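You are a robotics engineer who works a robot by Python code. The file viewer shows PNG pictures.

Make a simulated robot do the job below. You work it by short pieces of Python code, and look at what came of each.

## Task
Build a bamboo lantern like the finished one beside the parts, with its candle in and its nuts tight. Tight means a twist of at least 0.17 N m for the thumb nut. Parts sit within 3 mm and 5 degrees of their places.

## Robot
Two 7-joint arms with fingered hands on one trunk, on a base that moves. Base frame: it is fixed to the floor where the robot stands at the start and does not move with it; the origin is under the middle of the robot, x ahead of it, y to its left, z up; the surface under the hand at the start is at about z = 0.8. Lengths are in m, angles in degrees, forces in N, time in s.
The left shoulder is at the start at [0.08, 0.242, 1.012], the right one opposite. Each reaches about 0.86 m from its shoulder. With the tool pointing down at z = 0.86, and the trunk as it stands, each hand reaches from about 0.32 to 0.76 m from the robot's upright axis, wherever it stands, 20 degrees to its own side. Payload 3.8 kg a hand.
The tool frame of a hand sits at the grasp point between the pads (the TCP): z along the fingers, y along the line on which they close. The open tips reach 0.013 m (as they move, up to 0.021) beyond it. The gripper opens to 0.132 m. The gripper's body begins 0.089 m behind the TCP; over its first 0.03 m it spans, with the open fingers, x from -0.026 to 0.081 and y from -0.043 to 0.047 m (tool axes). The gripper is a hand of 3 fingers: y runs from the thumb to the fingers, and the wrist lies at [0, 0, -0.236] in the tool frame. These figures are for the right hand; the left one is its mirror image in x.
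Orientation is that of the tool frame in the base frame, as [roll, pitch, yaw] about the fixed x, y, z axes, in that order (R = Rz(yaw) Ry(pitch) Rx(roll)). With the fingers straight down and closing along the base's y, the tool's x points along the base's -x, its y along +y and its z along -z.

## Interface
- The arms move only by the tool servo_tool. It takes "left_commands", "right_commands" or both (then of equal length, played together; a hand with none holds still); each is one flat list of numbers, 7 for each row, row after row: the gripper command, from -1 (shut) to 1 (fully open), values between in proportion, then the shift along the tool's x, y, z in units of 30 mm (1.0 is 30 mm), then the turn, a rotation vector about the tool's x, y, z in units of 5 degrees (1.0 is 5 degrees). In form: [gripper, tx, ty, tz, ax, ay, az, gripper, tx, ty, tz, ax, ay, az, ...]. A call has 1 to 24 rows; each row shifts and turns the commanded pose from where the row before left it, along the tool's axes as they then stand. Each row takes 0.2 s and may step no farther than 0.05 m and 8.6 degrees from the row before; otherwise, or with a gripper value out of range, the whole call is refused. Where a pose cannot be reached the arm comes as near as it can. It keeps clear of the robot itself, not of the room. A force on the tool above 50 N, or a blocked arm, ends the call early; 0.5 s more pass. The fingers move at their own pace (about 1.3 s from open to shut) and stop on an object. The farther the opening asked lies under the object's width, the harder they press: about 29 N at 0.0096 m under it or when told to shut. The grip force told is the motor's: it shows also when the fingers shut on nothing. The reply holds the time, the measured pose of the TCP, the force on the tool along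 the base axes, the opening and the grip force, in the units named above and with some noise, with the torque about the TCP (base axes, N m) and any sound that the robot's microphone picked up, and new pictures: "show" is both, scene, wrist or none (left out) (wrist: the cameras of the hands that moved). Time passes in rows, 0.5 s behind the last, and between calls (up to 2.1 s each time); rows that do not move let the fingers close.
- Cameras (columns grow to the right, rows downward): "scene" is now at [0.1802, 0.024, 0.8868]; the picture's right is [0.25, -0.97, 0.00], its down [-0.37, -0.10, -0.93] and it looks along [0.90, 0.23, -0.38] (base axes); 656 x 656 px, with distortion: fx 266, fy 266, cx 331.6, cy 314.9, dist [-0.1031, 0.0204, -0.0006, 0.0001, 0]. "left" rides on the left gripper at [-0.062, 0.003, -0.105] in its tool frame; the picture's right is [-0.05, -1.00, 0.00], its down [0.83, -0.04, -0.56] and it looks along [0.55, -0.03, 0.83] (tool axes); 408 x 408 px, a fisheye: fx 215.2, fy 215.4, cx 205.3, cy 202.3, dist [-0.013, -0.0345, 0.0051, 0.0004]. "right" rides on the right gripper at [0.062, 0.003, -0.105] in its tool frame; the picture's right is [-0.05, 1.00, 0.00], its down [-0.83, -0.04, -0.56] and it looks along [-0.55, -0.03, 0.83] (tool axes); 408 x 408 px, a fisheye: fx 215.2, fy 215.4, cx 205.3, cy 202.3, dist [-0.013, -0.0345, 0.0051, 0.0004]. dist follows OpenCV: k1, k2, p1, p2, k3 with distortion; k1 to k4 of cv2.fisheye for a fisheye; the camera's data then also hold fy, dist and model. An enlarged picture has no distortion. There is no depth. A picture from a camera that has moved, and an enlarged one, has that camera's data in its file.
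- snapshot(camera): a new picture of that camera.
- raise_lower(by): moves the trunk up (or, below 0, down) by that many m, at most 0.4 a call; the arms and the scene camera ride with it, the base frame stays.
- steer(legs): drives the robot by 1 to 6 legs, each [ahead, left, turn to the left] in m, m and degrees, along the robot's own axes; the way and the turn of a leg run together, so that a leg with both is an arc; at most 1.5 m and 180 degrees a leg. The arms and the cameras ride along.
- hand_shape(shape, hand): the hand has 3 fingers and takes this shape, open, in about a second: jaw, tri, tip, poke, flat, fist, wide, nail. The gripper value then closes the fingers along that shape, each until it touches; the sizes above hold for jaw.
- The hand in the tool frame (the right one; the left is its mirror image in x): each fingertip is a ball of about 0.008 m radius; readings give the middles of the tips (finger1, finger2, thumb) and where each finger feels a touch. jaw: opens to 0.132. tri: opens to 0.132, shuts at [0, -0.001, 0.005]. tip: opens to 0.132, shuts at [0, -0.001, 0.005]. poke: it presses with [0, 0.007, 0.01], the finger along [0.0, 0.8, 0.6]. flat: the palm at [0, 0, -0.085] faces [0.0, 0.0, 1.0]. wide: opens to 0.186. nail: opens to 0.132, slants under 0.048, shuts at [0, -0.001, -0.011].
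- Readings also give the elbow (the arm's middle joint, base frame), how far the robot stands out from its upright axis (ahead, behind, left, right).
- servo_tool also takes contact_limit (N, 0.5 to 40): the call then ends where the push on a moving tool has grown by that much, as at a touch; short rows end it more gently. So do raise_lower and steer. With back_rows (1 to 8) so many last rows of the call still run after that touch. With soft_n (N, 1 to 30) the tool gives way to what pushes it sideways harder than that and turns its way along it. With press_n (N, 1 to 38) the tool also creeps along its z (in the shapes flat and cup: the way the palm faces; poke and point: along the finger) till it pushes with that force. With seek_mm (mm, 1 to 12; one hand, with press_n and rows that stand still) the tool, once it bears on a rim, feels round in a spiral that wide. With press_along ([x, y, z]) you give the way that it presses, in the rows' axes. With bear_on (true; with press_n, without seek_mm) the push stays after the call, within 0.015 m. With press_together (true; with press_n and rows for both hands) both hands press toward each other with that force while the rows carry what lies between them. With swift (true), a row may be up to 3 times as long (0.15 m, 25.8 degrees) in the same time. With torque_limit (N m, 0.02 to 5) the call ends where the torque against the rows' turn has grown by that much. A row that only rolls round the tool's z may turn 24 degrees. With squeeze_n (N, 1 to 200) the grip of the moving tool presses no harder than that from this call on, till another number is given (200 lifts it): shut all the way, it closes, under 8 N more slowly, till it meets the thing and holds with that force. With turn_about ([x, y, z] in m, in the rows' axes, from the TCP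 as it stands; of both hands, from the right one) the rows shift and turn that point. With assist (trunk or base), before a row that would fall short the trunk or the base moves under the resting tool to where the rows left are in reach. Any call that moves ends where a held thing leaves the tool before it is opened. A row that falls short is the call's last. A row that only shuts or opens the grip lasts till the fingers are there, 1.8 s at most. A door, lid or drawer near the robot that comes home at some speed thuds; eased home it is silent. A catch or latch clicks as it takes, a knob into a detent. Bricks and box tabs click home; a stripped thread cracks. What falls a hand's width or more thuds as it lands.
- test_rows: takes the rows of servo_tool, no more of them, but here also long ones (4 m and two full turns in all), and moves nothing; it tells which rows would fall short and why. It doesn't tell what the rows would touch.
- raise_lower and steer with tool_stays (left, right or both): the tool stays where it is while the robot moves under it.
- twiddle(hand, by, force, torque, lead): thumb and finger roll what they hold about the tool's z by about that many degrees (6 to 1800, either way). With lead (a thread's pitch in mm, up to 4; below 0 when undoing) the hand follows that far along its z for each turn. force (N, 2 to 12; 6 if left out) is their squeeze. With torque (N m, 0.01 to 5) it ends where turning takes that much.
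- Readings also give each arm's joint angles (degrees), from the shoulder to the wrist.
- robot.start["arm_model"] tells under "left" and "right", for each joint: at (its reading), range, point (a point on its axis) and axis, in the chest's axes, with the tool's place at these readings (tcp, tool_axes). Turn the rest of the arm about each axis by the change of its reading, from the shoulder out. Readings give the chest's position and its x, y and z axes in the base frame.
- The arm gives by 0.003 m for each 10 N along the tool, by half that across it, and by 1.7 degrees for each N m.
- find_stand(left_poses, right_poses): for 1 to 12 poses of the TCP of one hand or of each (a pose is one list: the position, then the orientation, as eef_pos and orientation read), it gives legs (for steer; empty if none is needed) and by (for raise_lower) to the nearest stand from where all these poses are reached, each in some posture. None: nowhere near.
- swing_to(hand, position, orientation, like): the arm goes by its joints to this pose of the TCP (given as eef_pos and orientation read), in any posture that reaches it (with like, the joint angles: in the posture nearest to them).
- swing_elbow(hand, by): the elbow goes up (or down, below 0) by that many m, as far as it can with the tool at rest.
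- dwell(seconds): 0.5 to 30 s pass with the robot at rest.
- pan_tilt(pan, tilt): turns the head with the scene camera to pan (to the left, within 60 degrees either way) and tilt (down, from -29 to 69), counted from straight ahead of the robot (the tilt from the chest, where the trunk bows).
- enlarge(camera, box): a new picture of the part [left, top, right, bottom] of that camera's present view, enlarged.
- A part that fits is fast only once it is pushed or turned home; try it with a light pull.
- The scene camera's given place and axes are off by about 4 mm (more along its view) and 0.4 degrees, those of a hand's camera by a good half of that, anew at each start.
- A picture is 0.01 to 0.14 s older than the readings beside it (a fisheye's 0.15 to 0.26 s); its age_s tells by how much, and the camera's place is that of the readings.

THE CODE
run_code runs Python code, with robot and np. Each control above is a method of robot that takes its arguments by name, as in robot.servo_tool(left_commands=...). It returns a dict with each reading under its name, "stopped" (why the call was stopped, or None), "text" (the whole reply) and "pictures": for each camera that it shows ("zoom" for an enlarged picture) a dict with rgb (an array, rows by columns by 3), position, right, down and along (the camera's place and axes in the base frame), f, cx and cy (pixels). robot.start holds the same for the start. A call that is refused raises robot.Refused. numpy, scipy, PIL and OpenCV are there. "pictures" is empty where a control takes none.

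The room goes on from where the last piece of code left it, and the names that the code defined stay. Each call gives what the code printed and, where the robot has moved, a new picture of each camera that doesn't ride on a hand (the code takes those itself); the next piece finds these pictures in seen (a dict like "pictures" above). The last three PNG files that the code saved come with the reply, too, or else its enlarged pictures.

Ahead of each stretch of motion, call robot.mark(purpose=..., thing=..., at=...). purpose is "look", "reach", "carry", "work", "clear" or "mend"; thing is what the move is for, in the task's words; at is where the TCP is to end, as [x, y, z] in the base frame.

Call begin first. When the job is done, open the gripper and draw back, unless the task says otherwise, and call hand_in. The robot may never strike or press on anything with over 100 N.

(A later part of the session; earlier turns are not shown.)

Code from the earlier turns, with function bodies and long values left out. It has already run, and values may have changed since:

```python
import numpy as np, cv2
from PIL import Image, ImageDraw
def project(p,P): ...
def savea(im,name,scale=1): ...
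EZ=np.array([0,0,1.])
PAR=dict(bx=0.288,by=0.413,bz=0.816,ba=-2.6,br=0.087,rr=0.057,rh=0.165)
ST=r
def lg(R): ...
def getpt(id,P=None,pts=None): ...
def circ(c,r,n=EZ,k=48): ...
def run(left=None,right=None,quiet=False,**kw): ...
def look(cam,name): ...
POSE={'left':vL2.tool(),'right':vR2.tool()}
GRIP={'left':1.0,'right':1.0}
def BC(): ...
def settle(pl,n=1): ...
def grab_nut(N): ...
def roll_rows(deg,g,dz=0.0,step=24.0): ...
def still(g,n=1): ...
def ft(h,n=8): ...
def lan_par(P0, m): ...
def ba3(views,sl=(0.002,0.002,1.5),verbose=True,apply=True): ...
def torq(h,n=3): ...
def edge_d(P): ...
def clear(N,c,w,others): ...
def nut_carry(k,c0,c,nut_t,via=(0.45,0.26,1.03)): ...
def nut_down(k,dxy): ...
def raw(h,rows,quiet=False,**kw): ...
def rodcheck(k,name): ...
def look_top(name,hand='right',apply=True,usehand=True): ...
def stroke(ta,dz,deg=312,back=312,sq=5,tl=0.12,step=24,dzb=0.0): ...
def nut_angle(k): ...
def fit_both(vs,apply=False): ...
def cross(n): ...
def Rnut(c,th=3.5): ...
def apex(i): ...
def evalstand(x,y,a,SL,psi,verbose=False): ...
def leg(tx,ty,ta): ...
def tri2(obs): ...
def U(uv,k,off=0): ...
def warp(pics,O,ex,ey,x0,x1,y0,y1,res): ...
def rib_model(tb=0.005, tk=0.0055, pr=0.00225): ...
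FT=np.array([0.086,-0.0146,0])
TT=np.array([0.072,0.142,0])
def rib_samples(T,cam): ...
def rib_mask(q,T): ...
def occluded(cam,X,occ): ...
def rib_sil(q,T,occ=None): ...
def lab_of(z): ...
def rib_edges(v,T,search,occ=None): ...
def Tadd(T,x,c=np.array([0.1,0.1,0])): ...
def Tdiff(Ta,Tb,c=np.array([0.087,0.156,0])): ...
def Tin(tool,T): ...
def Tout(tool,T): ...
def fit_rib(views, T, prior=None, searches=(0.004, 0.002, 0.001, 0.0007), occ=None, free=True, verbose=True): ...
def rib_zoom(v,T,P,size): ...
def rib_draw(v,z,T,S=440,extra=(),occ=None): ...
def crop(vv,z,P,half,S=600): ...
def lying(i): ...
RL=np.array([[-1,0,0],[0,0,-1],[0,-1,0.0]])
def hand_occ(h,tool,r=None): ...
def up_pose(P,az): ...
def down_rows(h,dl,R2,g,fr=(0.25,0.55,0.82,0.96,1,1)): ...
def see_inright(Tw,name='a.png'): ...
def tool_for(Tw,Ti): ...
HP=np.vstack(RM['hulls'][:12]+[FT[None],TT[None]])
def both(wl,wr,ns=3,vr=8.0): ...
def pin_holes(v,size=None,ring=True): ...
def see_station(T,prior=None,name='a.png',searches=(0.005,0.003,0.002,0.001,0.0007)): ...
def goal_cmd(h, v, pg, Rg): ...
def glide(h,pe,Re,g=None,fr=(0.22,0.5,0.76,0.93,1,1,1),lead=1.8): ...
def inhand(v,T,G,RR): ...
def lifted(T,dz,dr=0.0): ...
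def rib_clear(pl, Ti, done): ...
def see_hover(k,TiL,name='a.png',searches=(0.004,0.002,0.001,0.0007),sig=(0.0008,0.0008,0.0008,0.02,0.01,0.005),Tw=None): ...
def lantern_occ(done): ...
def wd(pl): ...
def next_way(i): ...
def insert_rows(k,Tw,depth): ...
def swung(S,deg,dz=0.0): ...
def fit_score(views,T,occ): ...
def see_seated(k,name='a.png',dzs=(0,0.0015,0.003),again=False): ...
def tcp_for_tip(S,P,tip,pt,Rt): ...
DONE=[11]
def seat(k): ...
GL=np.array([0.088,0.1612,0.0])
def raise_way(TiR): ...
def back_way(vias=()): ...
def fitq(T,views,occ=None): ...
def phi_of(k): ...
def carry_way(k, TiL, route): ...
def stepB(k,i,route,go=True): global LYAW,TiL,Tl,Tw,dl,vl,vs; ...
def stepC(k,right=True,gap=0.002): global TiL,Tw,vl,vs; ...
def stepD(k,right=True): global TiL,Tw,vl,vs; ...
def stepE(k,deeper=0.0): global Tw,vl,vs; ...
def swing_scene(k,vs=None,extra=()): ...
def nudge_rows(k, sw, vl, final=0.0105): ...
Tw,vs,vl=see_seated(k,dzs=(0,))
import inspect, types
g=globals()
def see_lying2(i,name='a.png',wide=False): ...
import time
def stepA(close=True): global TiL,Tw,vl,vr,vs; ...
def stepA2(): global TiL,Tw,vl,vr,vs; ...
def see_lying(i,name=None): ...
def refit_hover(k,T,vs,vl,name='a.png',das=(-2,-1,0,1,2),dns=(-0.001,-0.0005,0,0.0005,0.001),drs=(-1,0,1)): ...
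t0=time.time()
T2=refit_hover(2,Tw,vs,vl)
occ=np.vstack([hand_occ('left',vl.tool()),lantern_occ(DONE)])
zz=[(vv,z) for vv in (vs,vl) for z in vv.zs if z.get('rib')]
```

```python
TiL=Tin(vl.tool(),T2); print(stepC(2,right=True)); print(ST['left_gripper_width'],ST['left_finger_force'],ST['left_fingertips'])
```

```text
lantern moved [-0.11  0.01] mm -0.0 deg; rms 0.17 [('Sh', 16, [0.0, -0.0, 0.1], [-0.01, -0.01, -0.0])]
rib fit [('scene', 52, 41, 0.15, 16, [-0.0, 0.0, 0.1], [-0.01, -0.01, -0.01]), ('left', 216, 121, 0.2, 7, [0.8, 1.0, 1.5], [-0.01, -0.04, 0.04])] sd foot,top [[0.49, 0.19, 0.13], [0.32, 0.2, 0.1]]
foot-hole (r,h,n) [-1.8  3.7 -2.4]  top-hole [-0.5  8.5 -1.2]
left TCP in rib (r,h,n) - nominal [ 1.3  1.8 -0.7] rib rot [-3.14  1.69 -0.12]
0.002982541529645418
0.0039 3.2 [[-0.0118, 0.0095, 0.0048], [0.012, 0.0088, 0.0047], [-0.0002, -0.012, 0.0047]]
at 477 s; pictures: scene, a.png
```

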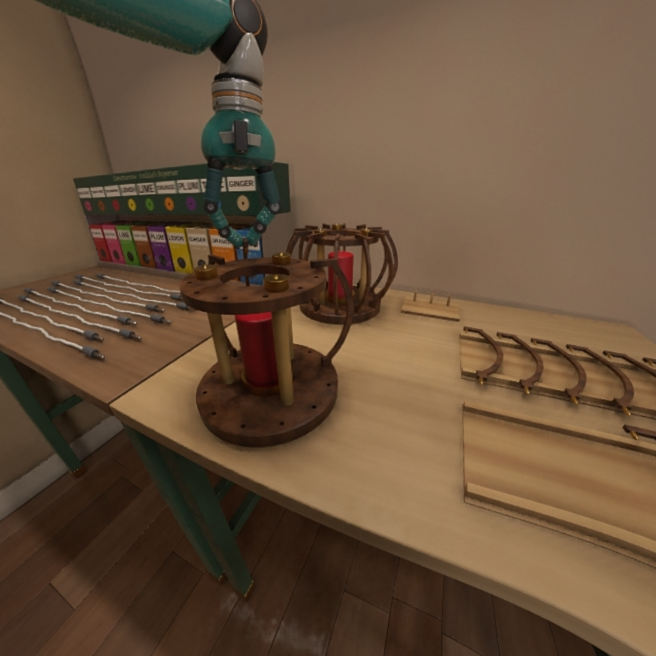

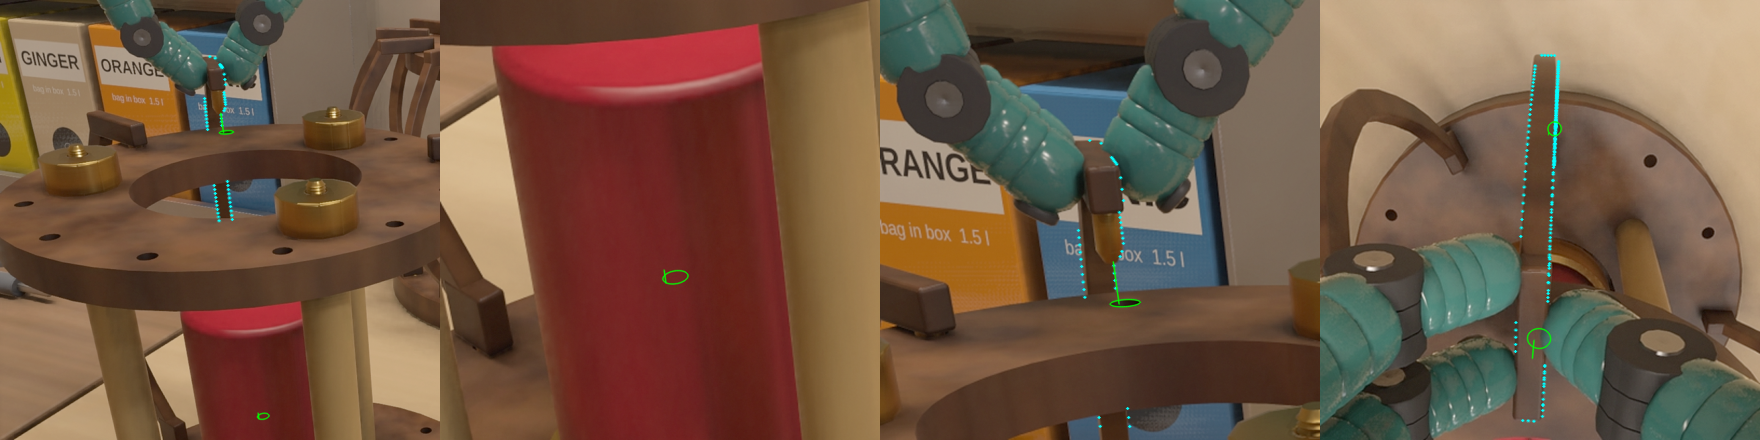

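```python
pt0,Rt0=vl.tool()
Tw,vs,vl=see_hover(2,TiL,name=None,searches=(0.002,0.002,0.0015,0.001),sig=(0.0008,0.0008,0.0008,0.01,0.03,0.008))
pt,Rt=vl.tool(); S=seat(2)
print('tool-cmd before',S[1].T@(pt0-POSE['left'][0])*1000,np.degrees(S[1].T@lg(Rt0@POSE['left'][1].T)),'now',S[1].T@(pt-POSE['left'][0])*1000,np.degrees(S[1].T@lg(Rt@POSE['left'][1].T)))
inhand(vl,Tw,GL,RL)
z1=rib_zoom(vs,Tw,(0.072,0.15,0),30); z2=rib_zoom(vl,Tw,(0.08,0.16,0),70); z3=rib_zoom(vs,Tw,(0.12,0.10,0),30)
occ=np.vstack([hand_occ('left',vl.tool()),lantern_occ(DONE)]); B=getpt(('B',2)); G=getpt(('G',2,'1')); f=Tw[0]+Tw[1]@FT; t=Tw[0]+Tw[1]@TT
ex=[circ(G,0.00285),np.array([t,t-(t-G)@EZ*EZ])]
savea(np.hstack([rib_draw(a_,b_,Tw,620,extra=ex,occ=occ) for a_,b_ in ((vs,z1),(vs,z3),(vl,z2))]),'a.png',1)
```

```text
lantern moved [-0.01  0.  ] mm -0.0 deg; rms 0.16 [('Sh', 16, [0.0, -0.0, 0.0], [-0.01, -0.01, -0.0])]
rib fit [('scene', 53, 41, 0.18, 16, [-0.0, 0.0, 0.0], [-0.01, -0.01, -0.01]), ('left', 216, 130, 0.2, 7, [0.8, 1.1, 1.4], [-0.01, -0.05, 0.04])] sd foot,top [[0.45, 0.18, 0.13], [0.29, 0.18, 0.1]]
foot-hole (r,h,n) [-2.1  3.6 -2.4]  top-hole [-0.4  8.4 -1.2]
tool-cmd before [ 1.4265  2.0743 -0.5142] [-0.0186  0.0583  0.0379] now [ 1.4177  2.0686 -0.5545] [-0.0248  0.0648  0.039 ]
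left TCP in rib (r,h,n) - nominal [ 1.1  1.8 -0.7] rib rot [-3.12  1.81 -0.28]
at 477 s; pictures: a.png
```

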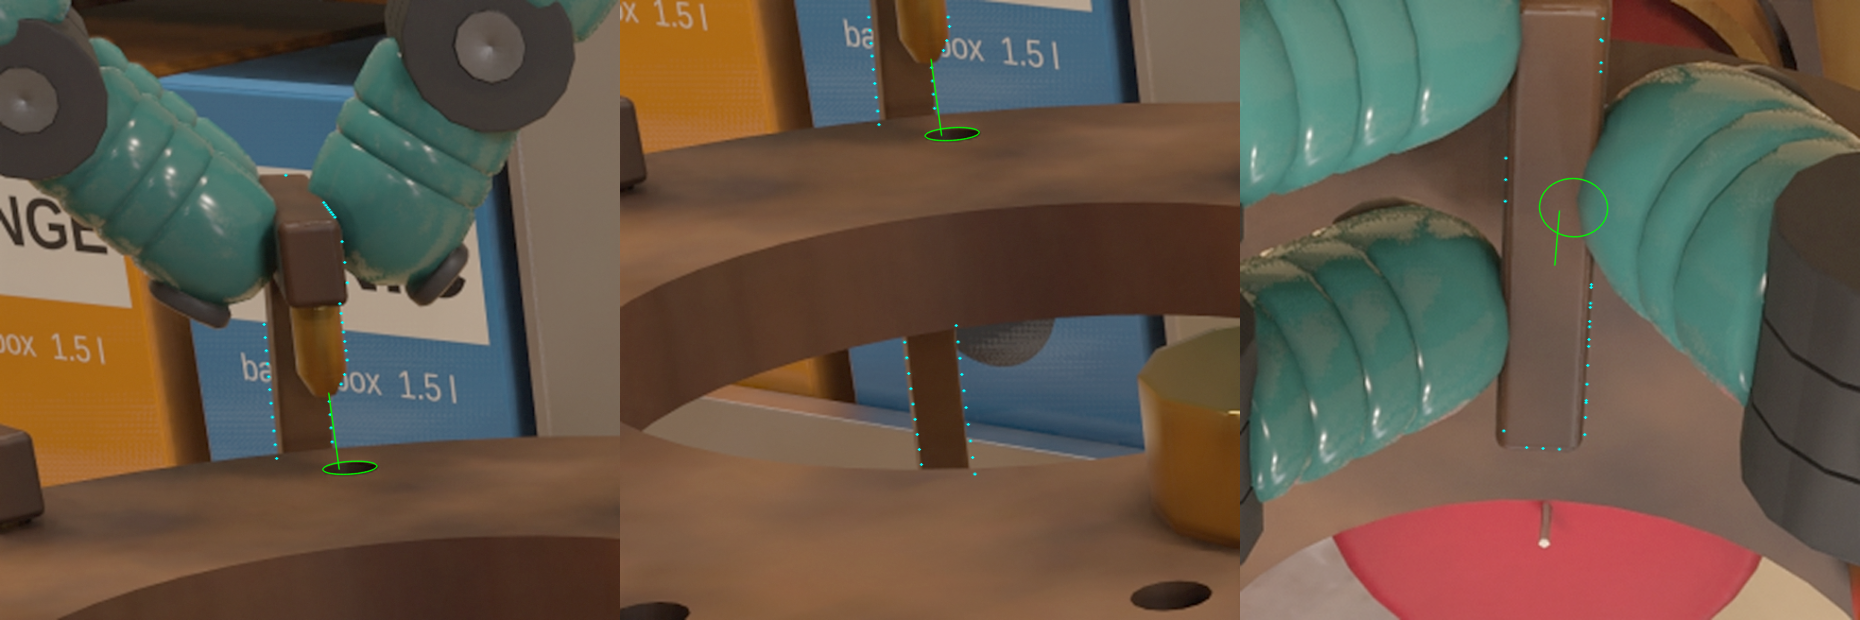

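```python
from scipy.optimize import least_squares
print(type(vs),[a for a in dir(vs) if not a.startswith('_')],z1.keys())
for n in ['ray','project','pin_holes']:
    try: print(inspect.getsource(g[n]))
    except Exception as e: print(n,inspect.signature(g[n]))
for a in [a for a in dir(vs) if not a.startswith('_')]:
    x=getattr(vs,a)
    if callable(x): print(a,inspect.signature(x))
print(z1['rgb'].shape,z1['f'],z1['cx'],z1['cy'])
print(HP.round(4))
E=rib_edges(vl,Tw,0.0008,occ); print(len(E),E[0])
```

```text
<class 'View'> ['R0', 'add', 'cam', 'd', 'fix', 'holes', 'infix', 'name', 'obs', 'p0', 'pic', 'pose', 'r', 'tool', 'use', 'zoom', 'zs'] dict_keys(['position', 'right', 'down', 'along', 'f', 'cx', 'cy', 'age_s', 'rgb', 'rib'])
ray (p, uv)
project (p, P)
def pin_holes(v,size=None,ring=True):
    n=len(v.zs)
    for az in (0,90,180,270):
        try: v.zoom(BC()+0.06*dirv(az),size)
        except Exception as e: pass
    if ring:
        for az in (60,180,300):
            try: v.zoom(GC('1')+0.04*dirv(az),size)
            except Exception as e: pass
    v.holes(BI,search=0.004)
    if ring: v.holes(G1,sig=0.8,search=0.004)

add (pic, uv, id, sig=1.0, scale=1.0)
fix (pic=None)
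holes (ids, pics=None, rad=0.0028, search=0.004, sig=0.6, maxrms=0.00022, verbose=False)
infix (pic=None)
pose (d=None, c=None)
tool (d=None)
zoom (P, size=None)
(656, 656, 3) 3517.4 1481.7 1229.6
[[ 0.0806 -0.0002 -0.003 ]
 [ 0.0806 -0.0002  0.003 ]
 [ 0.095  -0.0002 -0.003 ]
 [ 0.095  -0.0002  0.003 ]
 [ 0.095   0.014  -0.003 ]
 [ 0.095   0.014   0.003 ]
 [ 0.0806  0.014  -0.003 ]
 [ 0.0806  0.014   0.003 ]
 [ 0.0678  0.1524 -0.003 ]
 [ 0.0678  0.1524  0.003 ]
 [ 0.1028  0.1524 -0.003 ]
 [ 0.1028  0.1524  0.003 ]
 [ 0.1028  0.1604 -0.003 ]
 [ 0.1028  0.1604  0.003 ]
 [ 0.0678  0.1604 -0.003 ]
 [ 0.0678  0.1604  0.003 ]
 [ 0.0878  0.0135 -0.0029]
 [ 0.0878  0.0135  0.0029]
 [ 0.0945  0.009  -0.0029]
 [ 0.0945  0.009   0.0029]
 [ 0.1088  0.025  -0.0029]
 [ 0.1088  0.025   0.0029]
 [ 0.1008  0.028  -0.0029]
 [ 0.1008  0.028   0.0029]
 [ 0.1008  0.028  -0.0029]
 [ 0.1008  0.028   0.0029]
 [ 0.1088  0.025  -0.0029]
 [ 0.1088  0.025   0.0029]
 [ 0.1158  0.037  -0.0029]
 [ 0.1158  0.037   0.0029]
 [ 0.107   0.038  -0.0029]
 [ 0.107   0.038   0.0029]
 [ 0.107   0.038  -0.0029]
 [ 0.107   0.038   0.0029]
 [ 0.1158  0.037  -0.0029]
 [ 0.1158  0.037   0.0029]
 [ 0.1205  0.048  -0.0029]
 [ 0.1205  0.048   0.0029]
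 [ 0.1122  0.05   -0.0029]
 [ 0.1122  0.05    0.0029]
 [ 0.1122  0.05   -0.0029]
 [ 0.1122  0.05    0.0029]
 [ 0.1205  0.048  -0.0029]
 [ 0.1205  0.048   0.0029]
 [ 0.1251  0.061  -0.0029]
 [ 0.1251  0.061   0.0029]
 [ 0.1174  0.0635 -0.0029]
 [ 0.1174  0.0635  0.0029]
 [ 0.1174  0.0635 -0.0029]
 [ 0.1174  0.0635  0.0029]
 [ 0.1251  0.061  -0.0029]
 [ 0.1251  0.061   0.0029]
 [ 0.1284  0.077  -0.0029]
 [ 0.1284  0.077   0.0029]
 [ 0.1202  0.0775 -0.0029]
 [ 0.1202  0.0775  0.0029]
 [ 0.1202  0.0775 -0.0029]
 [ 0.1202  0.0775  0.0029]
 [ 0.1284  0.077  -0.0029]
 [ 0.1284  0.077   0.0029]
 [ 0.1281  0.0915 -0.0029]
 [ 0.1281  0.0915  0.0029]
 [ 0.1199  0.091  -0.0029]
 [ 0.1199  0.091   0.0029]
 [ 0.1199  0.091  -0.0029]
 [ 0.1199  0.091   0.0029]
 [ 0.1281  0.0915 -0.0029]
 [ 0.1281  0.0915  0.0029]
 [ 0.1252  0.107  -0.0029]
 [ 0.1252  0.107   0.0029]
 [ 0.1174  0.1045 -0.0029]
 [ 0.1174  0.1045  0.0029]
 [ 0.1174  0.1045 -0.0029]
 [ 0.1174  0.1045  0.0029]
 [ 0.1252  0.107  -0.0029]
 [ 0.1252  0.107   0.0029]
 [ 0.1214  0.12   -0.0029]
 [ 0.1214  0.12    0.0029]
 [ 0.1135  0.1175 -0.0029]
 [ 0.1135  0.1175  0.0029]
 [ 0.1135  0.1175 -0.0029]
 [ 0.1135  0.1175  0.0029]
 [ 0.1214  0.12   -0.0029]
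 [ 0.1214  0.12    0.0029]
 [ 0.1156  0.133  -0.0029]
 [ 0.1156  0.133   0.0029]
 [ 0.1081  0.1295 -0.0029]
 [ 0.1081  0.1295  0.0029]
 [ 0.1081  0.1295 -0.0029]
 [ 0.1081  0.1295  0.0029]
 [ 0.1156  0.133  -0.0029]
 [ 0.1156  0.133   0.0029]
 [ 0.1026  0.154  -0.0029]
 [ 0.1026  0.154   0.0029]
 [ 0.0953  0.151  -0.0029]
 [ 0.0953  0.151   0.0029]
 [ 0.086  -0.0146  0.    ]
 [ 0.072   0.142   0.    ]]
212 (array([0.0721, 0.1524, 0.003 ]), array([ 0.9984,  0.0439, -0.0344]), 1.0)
at 477 s; pictures: none, as the robot has not moved
```

```python
def fit_pts(views,T,pts,occ,prior=None,it=(0.001,0.0008,0.0007)):
    # pts: (view, zoom, uv at 620 px, model point, (sigma u, sigma v) in mm)
    for s in it:
        Es=[]
        for v_ in views:
            E=rib_edges(v_,T,s,occ); p,R=v_.pose(v_.d)
            if E: Es.append((np.array([e[0] for e in E]),np.array([e[1] for e in E]),np.array([e[2] for e in E]),p,R))
        def res(x):
            T2=Tadd(T,x,c=GL); o=[]
            for S_,m,w,p,R in Es:
                e=np.sum(((T2[0]+S_@T2[1].T-p)@R)*m,1)/0.0004; o.append(np.sqrt(w)*e/np.sqrt(1+(e/1.5)**2)**0.7*min(1,np.sqrt(60/len(w))))
            for v_,z,uv,P,sg in pts:
                zf=v_.fix(z); X=T2[0]+T2[1]@np.array(P); d=(X-zf['position'])@zf['along']; o.append((np.ravel(project(zf,X))[:2]-np.array(uv)*z['rgb'].shape[0]/620)*d/z['f']*1000/np.array(sg))
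            if prior is not None: o.append(Tdiff(prior[0],T2,GL)/np.array(prior[1]))
            return np.concatenate(o)
        x=least_squares(res,np.zeros(6),x_scale=[1e-3]*3+[1e-2]*3).x; r_=res(x); T=Tadd(T,x,c=GL)
    print('cost',(r_**2).sum().round(1),'pts',r_[-2*len(pts)-(6 if prior else 0):].round(1)); return T
pts=[(vs,z1,(324,396),TT,(0.1,0.3)),(vl,z2,(299,448),(0.0678,0.1604,0),(0.08,0.5)),(vl,z2,(324,5),(0.1028,0.1604,0),(0.08,0.5))]
T3=fit_pts([vs,vl],Tw,pts,occ,prior=(Tw,[0.002,0.002,0.002,0.03,0.05,0.01]))
f=T3[0]+T3[1]@FT; t=T3[0]+T3[1]@TT; print((S[1].T@(f-B)*1000).round(1),(S[1].T@(t-G)*1000).round(1)); inhand(vl,T3,GL,RL)
z4=[z for z in vl.zs if z.get('rib')][0]
savea(np.hstack([rib_draw(a_,b_,T3,470,extra=ex,occ=occ) for a_,b_ in ((vs,z1),(vs,z3),(vl,z2),(vl,z4))]),'a.png',1)
```

```text
cost 21.5 pts [ 0.4 -0.6  1.2  0.1 -0.4  0.7 -0.1 -0.1  0.1  0.7 -0.4  0.2]
[-1.9  3.6 -5.8] [-0.6  8.3 -1.6]
left TCP in rib (r,h,n) - nominal [ 1.3  1.9 -1.1] rib rot [-1.94  0.69 -0.12]
at 477 s; pictures: a.png
```

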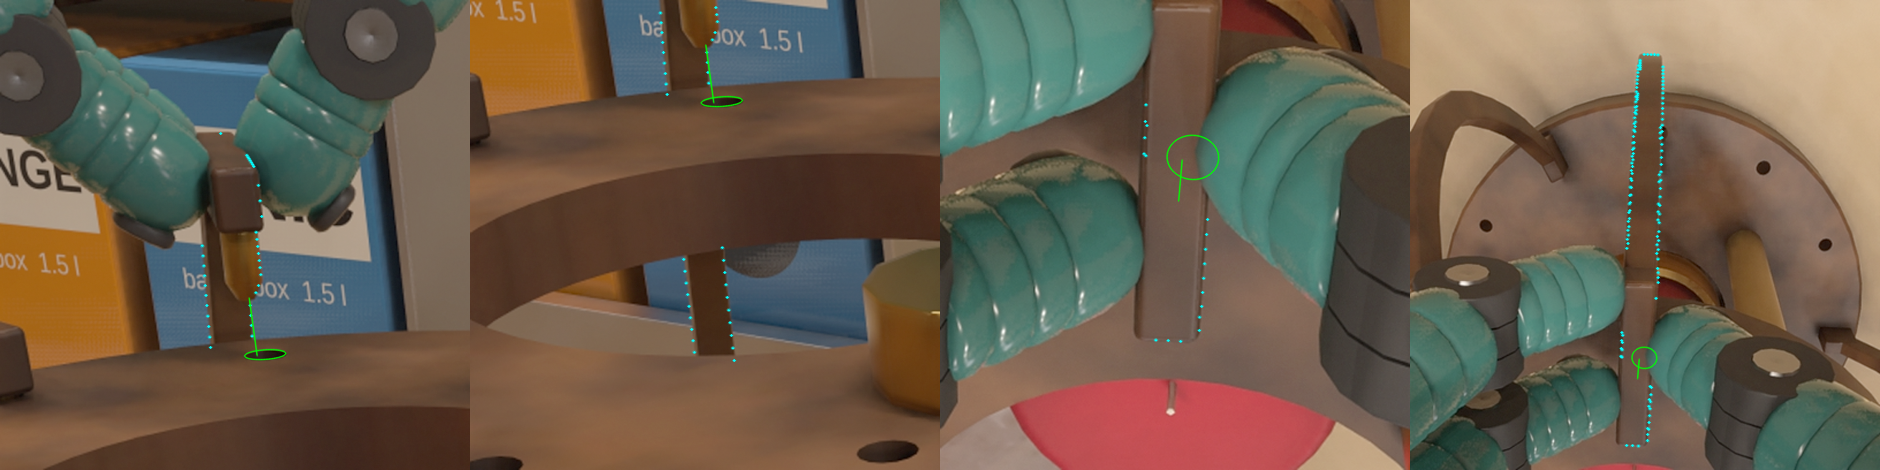

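```python
import cv2
OUT=np.array([[0.0678,0.1604],[0.1028,0.1604],[0.1028,0.1535],[0.1156,0.133],[0.1214,0.12],[0.1252,0.107],[0.1281,0.0915],[0.1284,0.077]])
def strip(v,z,T,segs,nn=0.006,step=0.0002,stepn=0.00004):
    zf=v.fix(z); ns=np.arange(-nn,nn+1e-9,stepn); rows=[]; pos=[]
    for a,b in segs:
        L=np.linalg.norm(b-a)
        for u in np.arange(0,L,step): pos.append(a+(b-a)*u/L)
    pos=np.array(pos); P=np.concatenate([np.repeat(pos[:,None],len(ns),1),np.broadcast_to(ns[None,:,None],(len(pos),len(ns),1))],2)
    X=T[0]+P.reshape(-1,3)@T[1].T-zf['position']; d=X@zf['along']; u=z['f']*(X@zf['right'])/d+z['cx']; w=z['f']*(X@zf['down'])/d+z['cy']
    im=cv2.remap(z['rgb'],u.reshape(P.shape[:2]).astype(np.float32),w.reshape(P.shape[:2]).astype(np.float32),cv2.INTER_CUBIC)
    return im,pos,ns
za=rib_zoom(vl,Tw,(0.086,0.16,0),68); zb=rib_zoom(vl,Tw,(0.117,0.125,0),68)
def show_strips(v,za,zb,Ts,name='a.png'):
    o=[]
    for T in Ts:
        a,_,ns=strip(v,za,T,[(OUT[0]-[0.002,0],OUT[1])],step=0.0001); b,_,_=strip(v,zb,T,list(zip(OUT[2:-1],OUT[3:])),step=0.0002)
        im=np.vstack([b[::-1],a[::-1]]).astype(float); im=np.clip((im-40)*1.9,0,255).astype(np.uint8).copy()
        for n_ in (-0.003,0.003): im[::12,np.argmin(abs(ns-n_))]=(0,255,255); im[1::12,np.argmin(abs(ns-n_))]=(0,255,255)
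        o.append(im)
    savea(np.hstack(o),name,1)
show_strips(vl,za,zb,[Tw,T3])
for T in (Tw,T3): print('camera in rib',(T[1].T@(vl.pose(vl.d)[0]-T[0])*1000).round(1))
```

```text
camera in rib [152.3 268.7   3.1]
camera in rib [152.8 268.6  -0.7]
at 477 s; pictures: a.png
```

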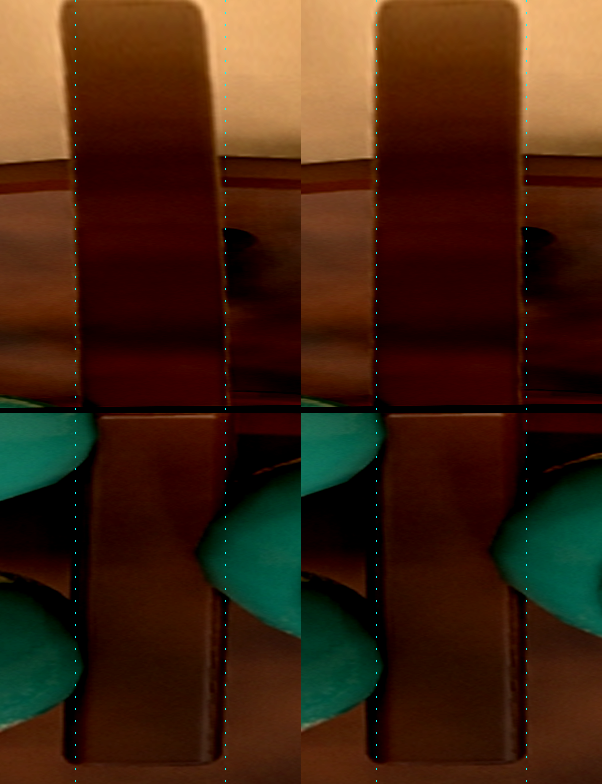

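```python
def plane_shift(T,e1,e2,e3):
    A=np.array([[1,0.068-GL[0],0.16-GL[1]],[1,0.103-GL[0],0.16-GL[1]],[1,0.128-GL[0],0.08-GL[1]]]); a,b,c=np.linalg.solve(A,np.array([e1,e2,e3])*1e-3)
    return Tadd(T,np.r_[0,0,a,c,-b,0],c=GL)
def offs(k,T):
    S=seat(k); f=T[0]+T[1]@FT-getpt(('B',k)); t=T[0]+T[1]@TT-getpt(('G',k,'1')); print('foot',(S[1].T@f*1000).round(1),'top',(S[1].T@t*1000).round(1),'deg',np.degrees(Tdiff(S,T)[3:]).round(2)); return f,t
T4=plane_shift(T3,-0.2,0,-0.1); offs(2,T3); offs(2,T4); TiL=inhand(vl,T4,GL,RL)
pe,Re=goal_cmd('left',vl,*tool_for(lifted(seat(2),0.0142+0.002),TiL))
print((seat(2)[1].T@(pe-POSE['left'][0])*1000).round(1),np.degrees(seat(2)[1].T@lg(Re@POSE['left'][1].T)).round(2))
robot.mark(purpose='carry',thing='rib',at=list(tool_for(seat(2),TiL)[0]))
r=run(left=glide('left',pe,Re,fr=(0.4,0.8,1,1,1),lead=1.2),contact_limit=1.5,quiet=True); print(r['stopped'],r['left_gripper_width'],r['left_finger_force'])
def look_hover(k):
    vs=look('scene','Sh'); vl=look('left','Lh'); pin_holes(vs); ba3([vs],sl=(0.003,0.003,1.5),verbose=False); pin_holes(vl,80); ba3([vl],sl=(1e-6,1e-6,1e-4),apply=False)
    return vs,vl
vs,vl=look_hover(2); T=Tout(vl.tool(),TiL); offs(2,T); print(vl.d*1000)
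z1=rib_zoom(vs,T,(0.072,0.15,0),30); z3=rib_zoom(vs,T,(0.12,0.10,0),30); za=rib_zoom(vl,T,(0.086,0.16,0),68); zb=rib_zoom(vl,T,(0.117,0.125,0),68)
show_strips(vl,za,zb,[T],'b.png')
f=T[0]+T[1]@FT; t=T[0]+T[1]@TT; B=getpt(('B',2)); G=getpt(('G',2,'1')); ex=[circ(G,0.00285),circ(B,0.00285),np.array([t,t-(t-G)@EZ*EZ])]; occ=np.vstack([hand_occ('left',vl.tool()),lantern_occ(DONE)])
savea(np.hstack([rib_draw(a_,b_,T,620,extra=ex,occ=occ) for a_,b_ in ((vs,z1),(vl,za),(vl,zb))]),'a.png',1)
```

```text
foot [-1.9  3.6 -5.8] top [-0.6  8.3 -1.6] deg [ 1.57 -0.14 -0.45]
foot [-1.9  3.6 -6.5] top [-0.6  8.3 -1.8] deg [ 1.74 -0.46 -0.45]
left TCP in rib (r,h,n) - nominal [ 1.3  1.9 -1. ] rib rot [-1.76  0.36 -0.12]
[ 0.3 -1.2  1.1] [-1.74  0.46  0.45]
None 0.0039 3.2
lantern moved [-0. -0.] mm -0.0 deg; rms 0.46 [('Lh', 7, [0.9, 0.3, 1.2], [0.0, -0.04, 0.01])]
foot [ 0.1  2.5 -0.5] top [-0.2  7.1 -0.5] deg [ 0.01 -0.27  0.13]
[ 0.8523  0.2662  1.1832  0.0631 -0.6658  0.1596]
at 478 s; pictures: scene, b.png, a.png
```

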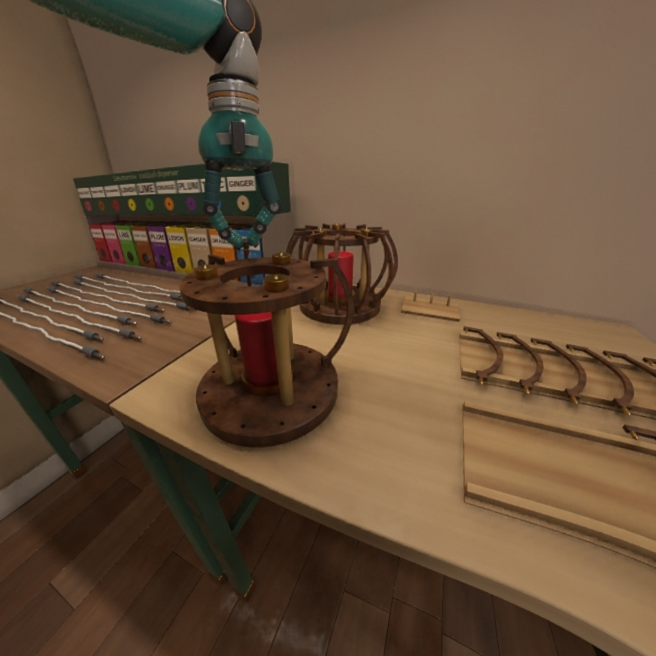

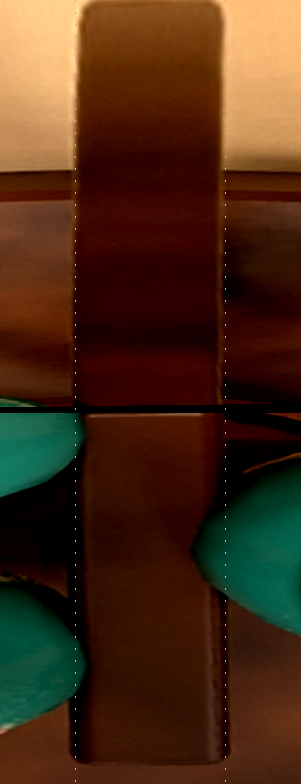

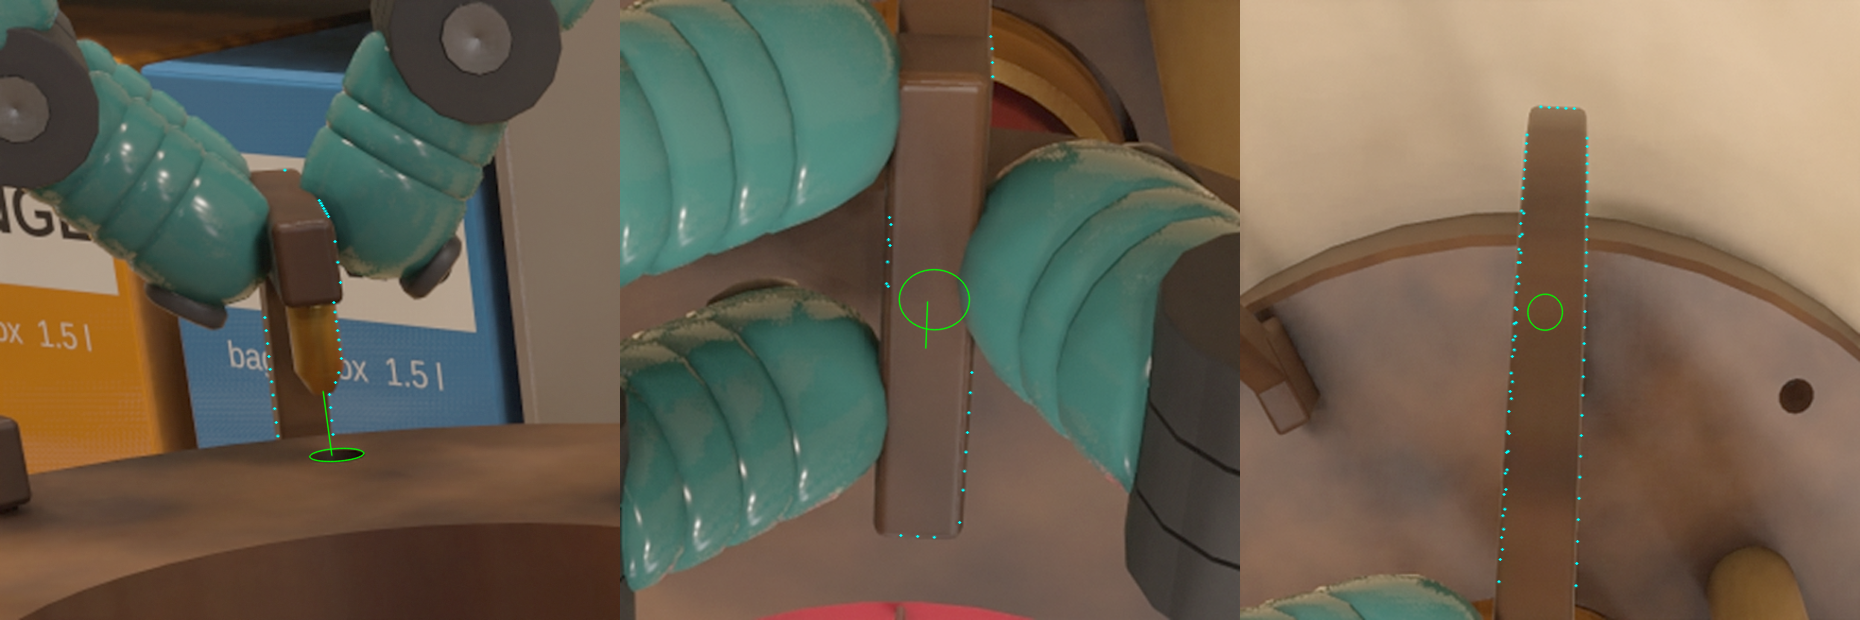

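```python
Tw=T
def stepD(k,lim=2.5):
    global Tw,vs,vl,TiL
    pt,Rt=vl.tool(); f=Tw[0]+Tw[1]@FT-getpt(('B',k)); t=Tw[0]+Tw[1]@TT-getpt(('G',k,'1')); p,R=POSE['left']; g=GRIP['left']
    lat=-(0.6*f+0.4*t)*[1,1,0]; D=pt[2]-(PAR['gz1']+0.0137+0.0012); n=int(np.ceil((D-0.001)/0.003))
    a=[(p+lat-0.001*EZ,R,g)]+[(p+lat-(0.001+(D-0.001)*(i+1)/n)*EZ,R,g) for i in range(n)]; a=settle(a,1)
    robot.mark(purpose='work',thing='rib',at=list(a[-1][0]))
    r=run(left=a,contact_limit=lim,quiet=True); print('in',r['stopped'],r['left_ft_force'],r['left_fingertips'],r['left_gripper_width'],r['left_finger_force'])
    Tw,vs,vl=see_hover(k,TiL,searches=(0.001,0.0007,0.0007),sig=(0.0008,0.0008,0.0008,0.004,0.01,0.004)); Ti2=inhand(vl,Tw,GL,RL)
    f=Tw[0]+Tw[1]@FT-getpt(('B',k)); t=Tw[0]+Tw[1]@TT-getpt(('G',k,'1')); print('swing',np.degrees(Tdiff(seat(k),Tw)[3:]).round(1))
    return f[2]<-0.0075 and t[2]<-0.003 and np.linalg.norm(f[:2])<0.0015 and np.linalg.norm(t[:2])<0.0015
print(stepD(2))
```

```text
in None [0.3, 0.2, 0.6] [[-0.0118, 0.0076, 0.0052], [0.0113, 0.0077, 0.005], [-0.0005, -0.0103, 0.0036]] 0.0025 0.8
lantern moved [0.03 0.01] mm 0.0 deg; rms 0.16 [('Sh', 16, [-0.0, -0.0, 0.0], [-0.01, -0.01, 0.0])]
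rib fit [('scene', 10, 0, 0.61, 16, [-0.0, 0.0, 0.0], [-0.01, -0.01, -0.0]), ('left', 30, 17, 0.22, 8, [0.6, 0.5, 1.0], [0.02, -0.02, 0.03])] sd foot,top [[1.05, 0.77, 0.68], [0.81, 0.77, 0.18]]
foot-hole (r,h,n) [ -0.2 -11.3   0.5]  top-hole [-0.4 -6.7  0.3]
left TCP in rib (r,h,n) - nominal [ 1.2  2.1 -1.1] rib rot [-1.78 -0.06 -0.11]
swing [-0.  -0.7  0.1]
True
at 480 s; pictures: scene, a.png
```

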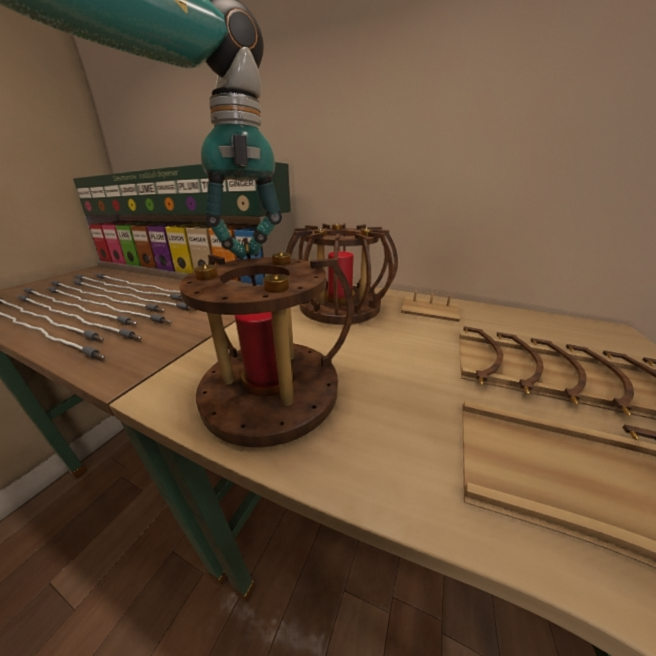

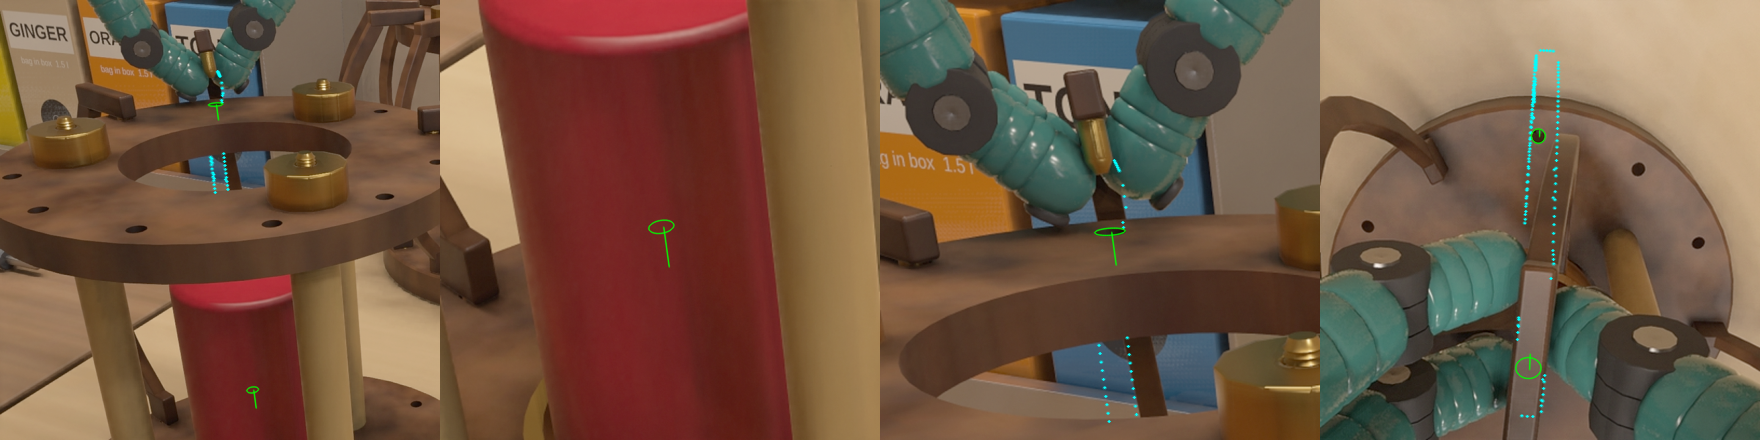

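```python
print(ST['left_gripper_width'],ST['left_finger_force'],ST['left_fingertips'],ST['left_touch'],ST['left_ft_force'],POSE['left'][0],ST['left_eef_pos'])
S=seat(2)
zA=vs.zoom(S[0]+S[1]@np.array([0.088,0.16,0]),50); zB=vs.zoom(S[0]+S[1]@np.array([0.09,0.07,0]),150); zC=vl.zoom(S[0]+S[1]@np.array([0.088,0.12,0]),140)
from PIL import Image
def side(zs,S_=620): return np.hstack([np.array(Image.fromarray(z['rgb']).resize((S_,S_),Image.LANCZOS)) for z in zs])
savea(side([zA,zB,zC]),'a.png',1)
```

```text
Traceback (most recent call last):
  File "code192", line 1, in <module>
    print(ST['left_gripper_width'],ST['left_finger_force'],ST['left_fingertips'],ST['left_touch'],ST['left_ft_force'],POSE['left'][0],ST['left_eef_pos'])
                                                                                 ~~^^^^^^^^^^^^^^
KeyError: 'left_touch'
at 480 s; pictures: none, as the robot has not moved
```

```python
print(ST['left_gripper_width'],ST['left_finger_force'],ST['left_fingertips'],ST.get('left_touch'),ST['left_ft_force'],POSE['left'][0],ST['left_eef_pos'])
S=seat(2)
vs=look('scene','Sh'); vl=look('left','Lh'); print(vl.r['text'][:1500] if hasattr(vl,'r') else '')
zA=vs.zoom(S[0]+S[1]@np.array([0.088,0.16,0]),50); zB=vs.zoom(S[0]+S[1]@np.array([0.09,0.07,0]),150); zC=vl.zoom(S[0]+S[1]@np.array([0.088,0.12,0]),140)
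from PIL import Image
def side(zs,S_=620): return np.hstack([np.array(Image.fromarray(z['rgb']).resize((S_,S_),Image.LANCZOS)) for z in zs])
savea(side([zA,zB,zC]),'a.png',1)
```

```text
0.0025 0.8 [[-0.0118, 0.0076, 0.0052], [0.0113, 0.0077, 0.005], [-0.0005, -0.0103, 0.0036]] None [0.3, 0.2, 0.6] [0.3394 0.464  0.9878] [0.3404, 0.4646, 0.9886]
clock: 480.2
left_eef_pos: [0.3404, 0.4646, 0.9886]
left_orientation: [178.3, 0.1, -130.6]
left_ft_force: [0.3, 0.2, 0.6]
left_torque: [0.02, 0.02, -0.01]
left_gripper_width: 0.0025
left_finger_force: 0.8
left_shape: jaw
left_fingertips: [[-0.0118, 0.0076, 0.0052], [0.0113, 0.0077, 0.005], [-0.0005, -0.0103, 0.0036]]
left_joint angles: [99.9, 45.2, -80.9, 71.3, -81.0, 88.7, -18.1]
left_elbow: [0.0586, 0.5467, 1.2377]
right_eef_pos: [0.3423, -0.1106, 0.822]
right_orientation: [179.9, -0.1, 6.0]
right_ft_force: [0.2, 0.2, -0.2]
right_torque: [0.01, -0.03, 0.0]
right_gripper_width: 0.0292
right_finger_force: 0.0
right_shape: tip
right_fingertips: [[0.0124, 0.0232, 0.0051], [-0.012, 0.0231, 0.0041], [0.0001, -0.024, 0.0039]]
right_joint angles: [14.1, 69.3, -14.1, 121.0, -112.8, 92.9, -33.9]
right_elbow: [0.1794, -0.3617, 1.0531]
left joints allow a turn about the tool's z of: [150.0, -190.0]
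trunk travel left (down, up): [-0.474, 0.008]
robot x, y, heading: [-0.1115, 0.0988, 24.2]
stands out: [0.643, 0.28, 0.412, 0.615]
chest position: [-0.12, 0.0939, 1.1758]
chest axes: [[0.9005, 0.4037, -0.1613], [-0.4091, 0.9125, 0.0], [0.1472, 0.066, 0.9869]]
head pan, tilt: [3.9, 25.9]
at 480 s; pictures: a.png
```

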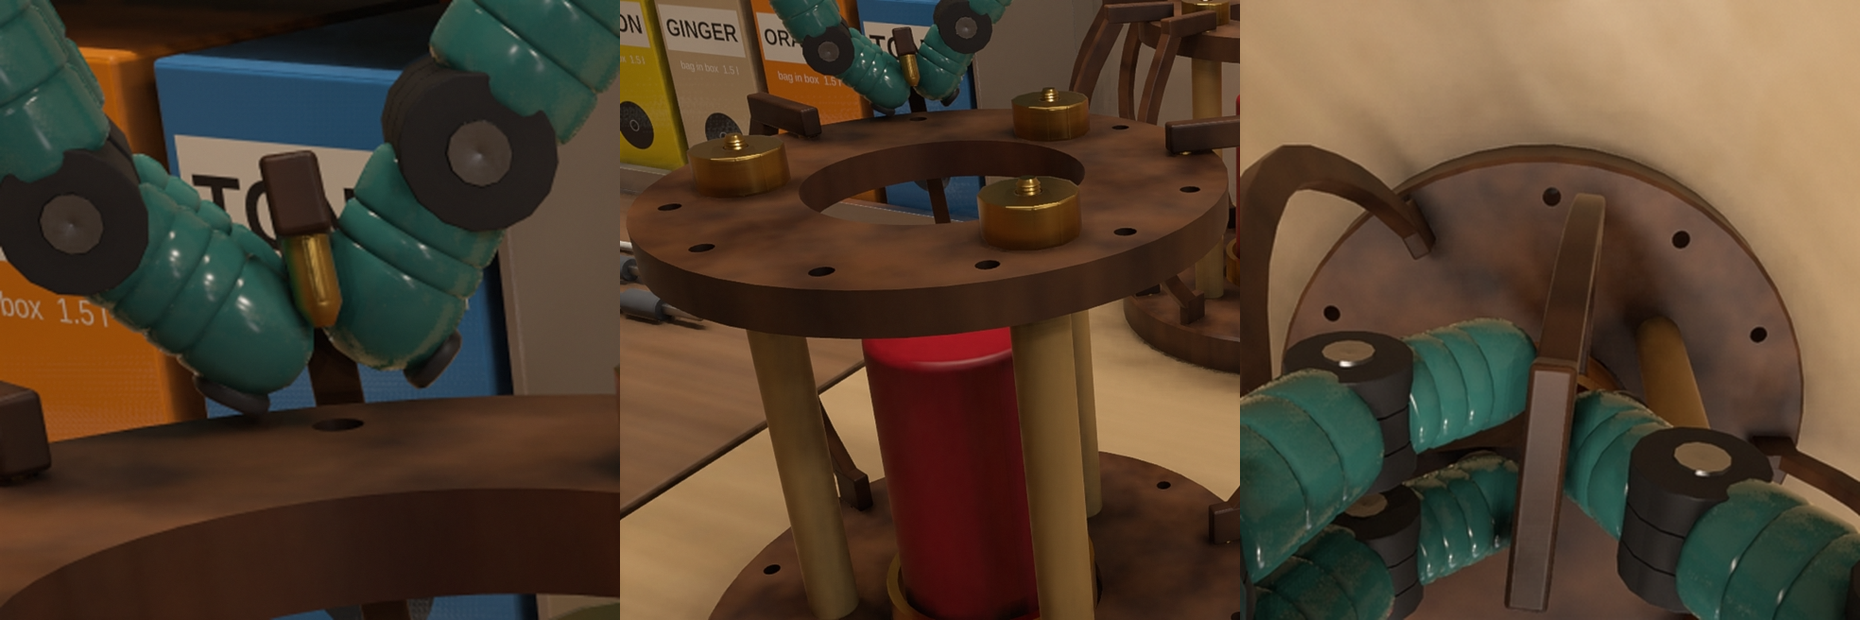

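```python
pin_holes(vs); ba3([vs],sl=(0.003,0.003,1.5),verbose=False); pin_holes(vl,80); ba3([vl],sl=(1e-6,1e-6,1e-4),apply=False)
for z in (zA,zB,zC): z['rib']=True
pts=[(vs,zA,(326,324),TT,(0.2,0.3)),(vs,zA,(288,153),(0.0678,0.1604,0),(0.2,0.4)),(vs,zA,(304,232),(0.0678,0.1524,0),(0.2,0.4)),(vl,zC,(288,609),(0.0678,0.1604,0),(0.2,0.3)),(vl,zC,(313,364),(0.1028,0.1604,0),(0.2,0.3)),(vl,zC,(350,195),(0.1284,0.08,0),(0.3,1.0))]
def fit_only(T,pts):
    def res(x):
        T2=Tadd(T,x,c=GL); o=[]
        for v_,z,uv,P,sg in pts:
            zf=v_.fix(z); X=T2[0]+T2[1]@np.array(P); d=(X-zf['position'])@zf['along']; o.append((np.ravel(project(zf,X))[:2]-np.array(uv)*z['rgb'].shape[0]/620)*d/z['f']*1000/np.array(sg))
        return np.concatenate(o)
    x=least_squares(res,np.zeros(6),x_scale=[1e-3]*3+[1e-2]*3).x; print(res(x).round(1)); return Tadd(T,x,c=GL)
T=fit_only(lifted(seat(2),0.015),pts); offs(2,T)
occ=np.vstack([hand_occ('left',vl.tool()),lantern_occ(DONE)])
T=fit_pts([vs,vl],T,pts[:5],occ); f,t=offs(2,T); Ti=inhand(vl,T,GL,RL)
pt,Rt=vl.tool()
for tip in ST['left_fingertips']: print('tip in rib',(T[1].T@(pt+Rt@np.array(tip)-T[0])*1000).round(1))
F=T[0]+T[1]@FT; print('foot radius',np.hypot(*(F-BC())[:2]),'h',F[2]-PAR['bz'])
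X=T[0]+HP@T[1].T; print('min radius of the foot block',np.hypot(*(X[:8]-BC())[:,:2].T).min())
savea(np.hstack([rib_draw(a_,b_,T,620,occ=occ) for a_,b_ in ((vs,zA),(vs,zB),(vl,zC))]),'a.png',1)
```

```text
lantern moved [-0. -0.] mm -0.0 deg; rms 0.45 [('Lh', 8, [0.7, 0.5, 1.0], [0.03, -0.02, 0.02])]
[ 0.5 -0.2  0.6  0.6  0.8 -1.3 -2.  -1.   0.3  0.6 -0.3 -0.1]
foot [-45.3  10.   11.7] top [-0.2 11.7  0.3] deg [ -4.36  -3.04 -16.35]
cost 30.8 pts [-0.3 -0.4  0.5  0.4  0.5 -1.4 -2.  -0.9  0.7  0.7]
foot [-45.1   9.9  10.4] top [-0.2 11.8  0.2] deg [ -3.94  -3.26 -16.29]
left TCP in rib (r,h,n) - nominal [ -0.6 -11.6  -1.3] rib rot [ -5.8   -2.9  -16.44]
tip in rib [ 99.7 148.7  -9.9]
tip in rib [ 77.5 142.4  -9.1]
tip in rib [ 89.6 145.4   8.5]
foot radius 0.0423525181684957 h 0.01002807851351828
min radius of the foot block 0.0405801421451929
at 480 s; pictures: a.png
```

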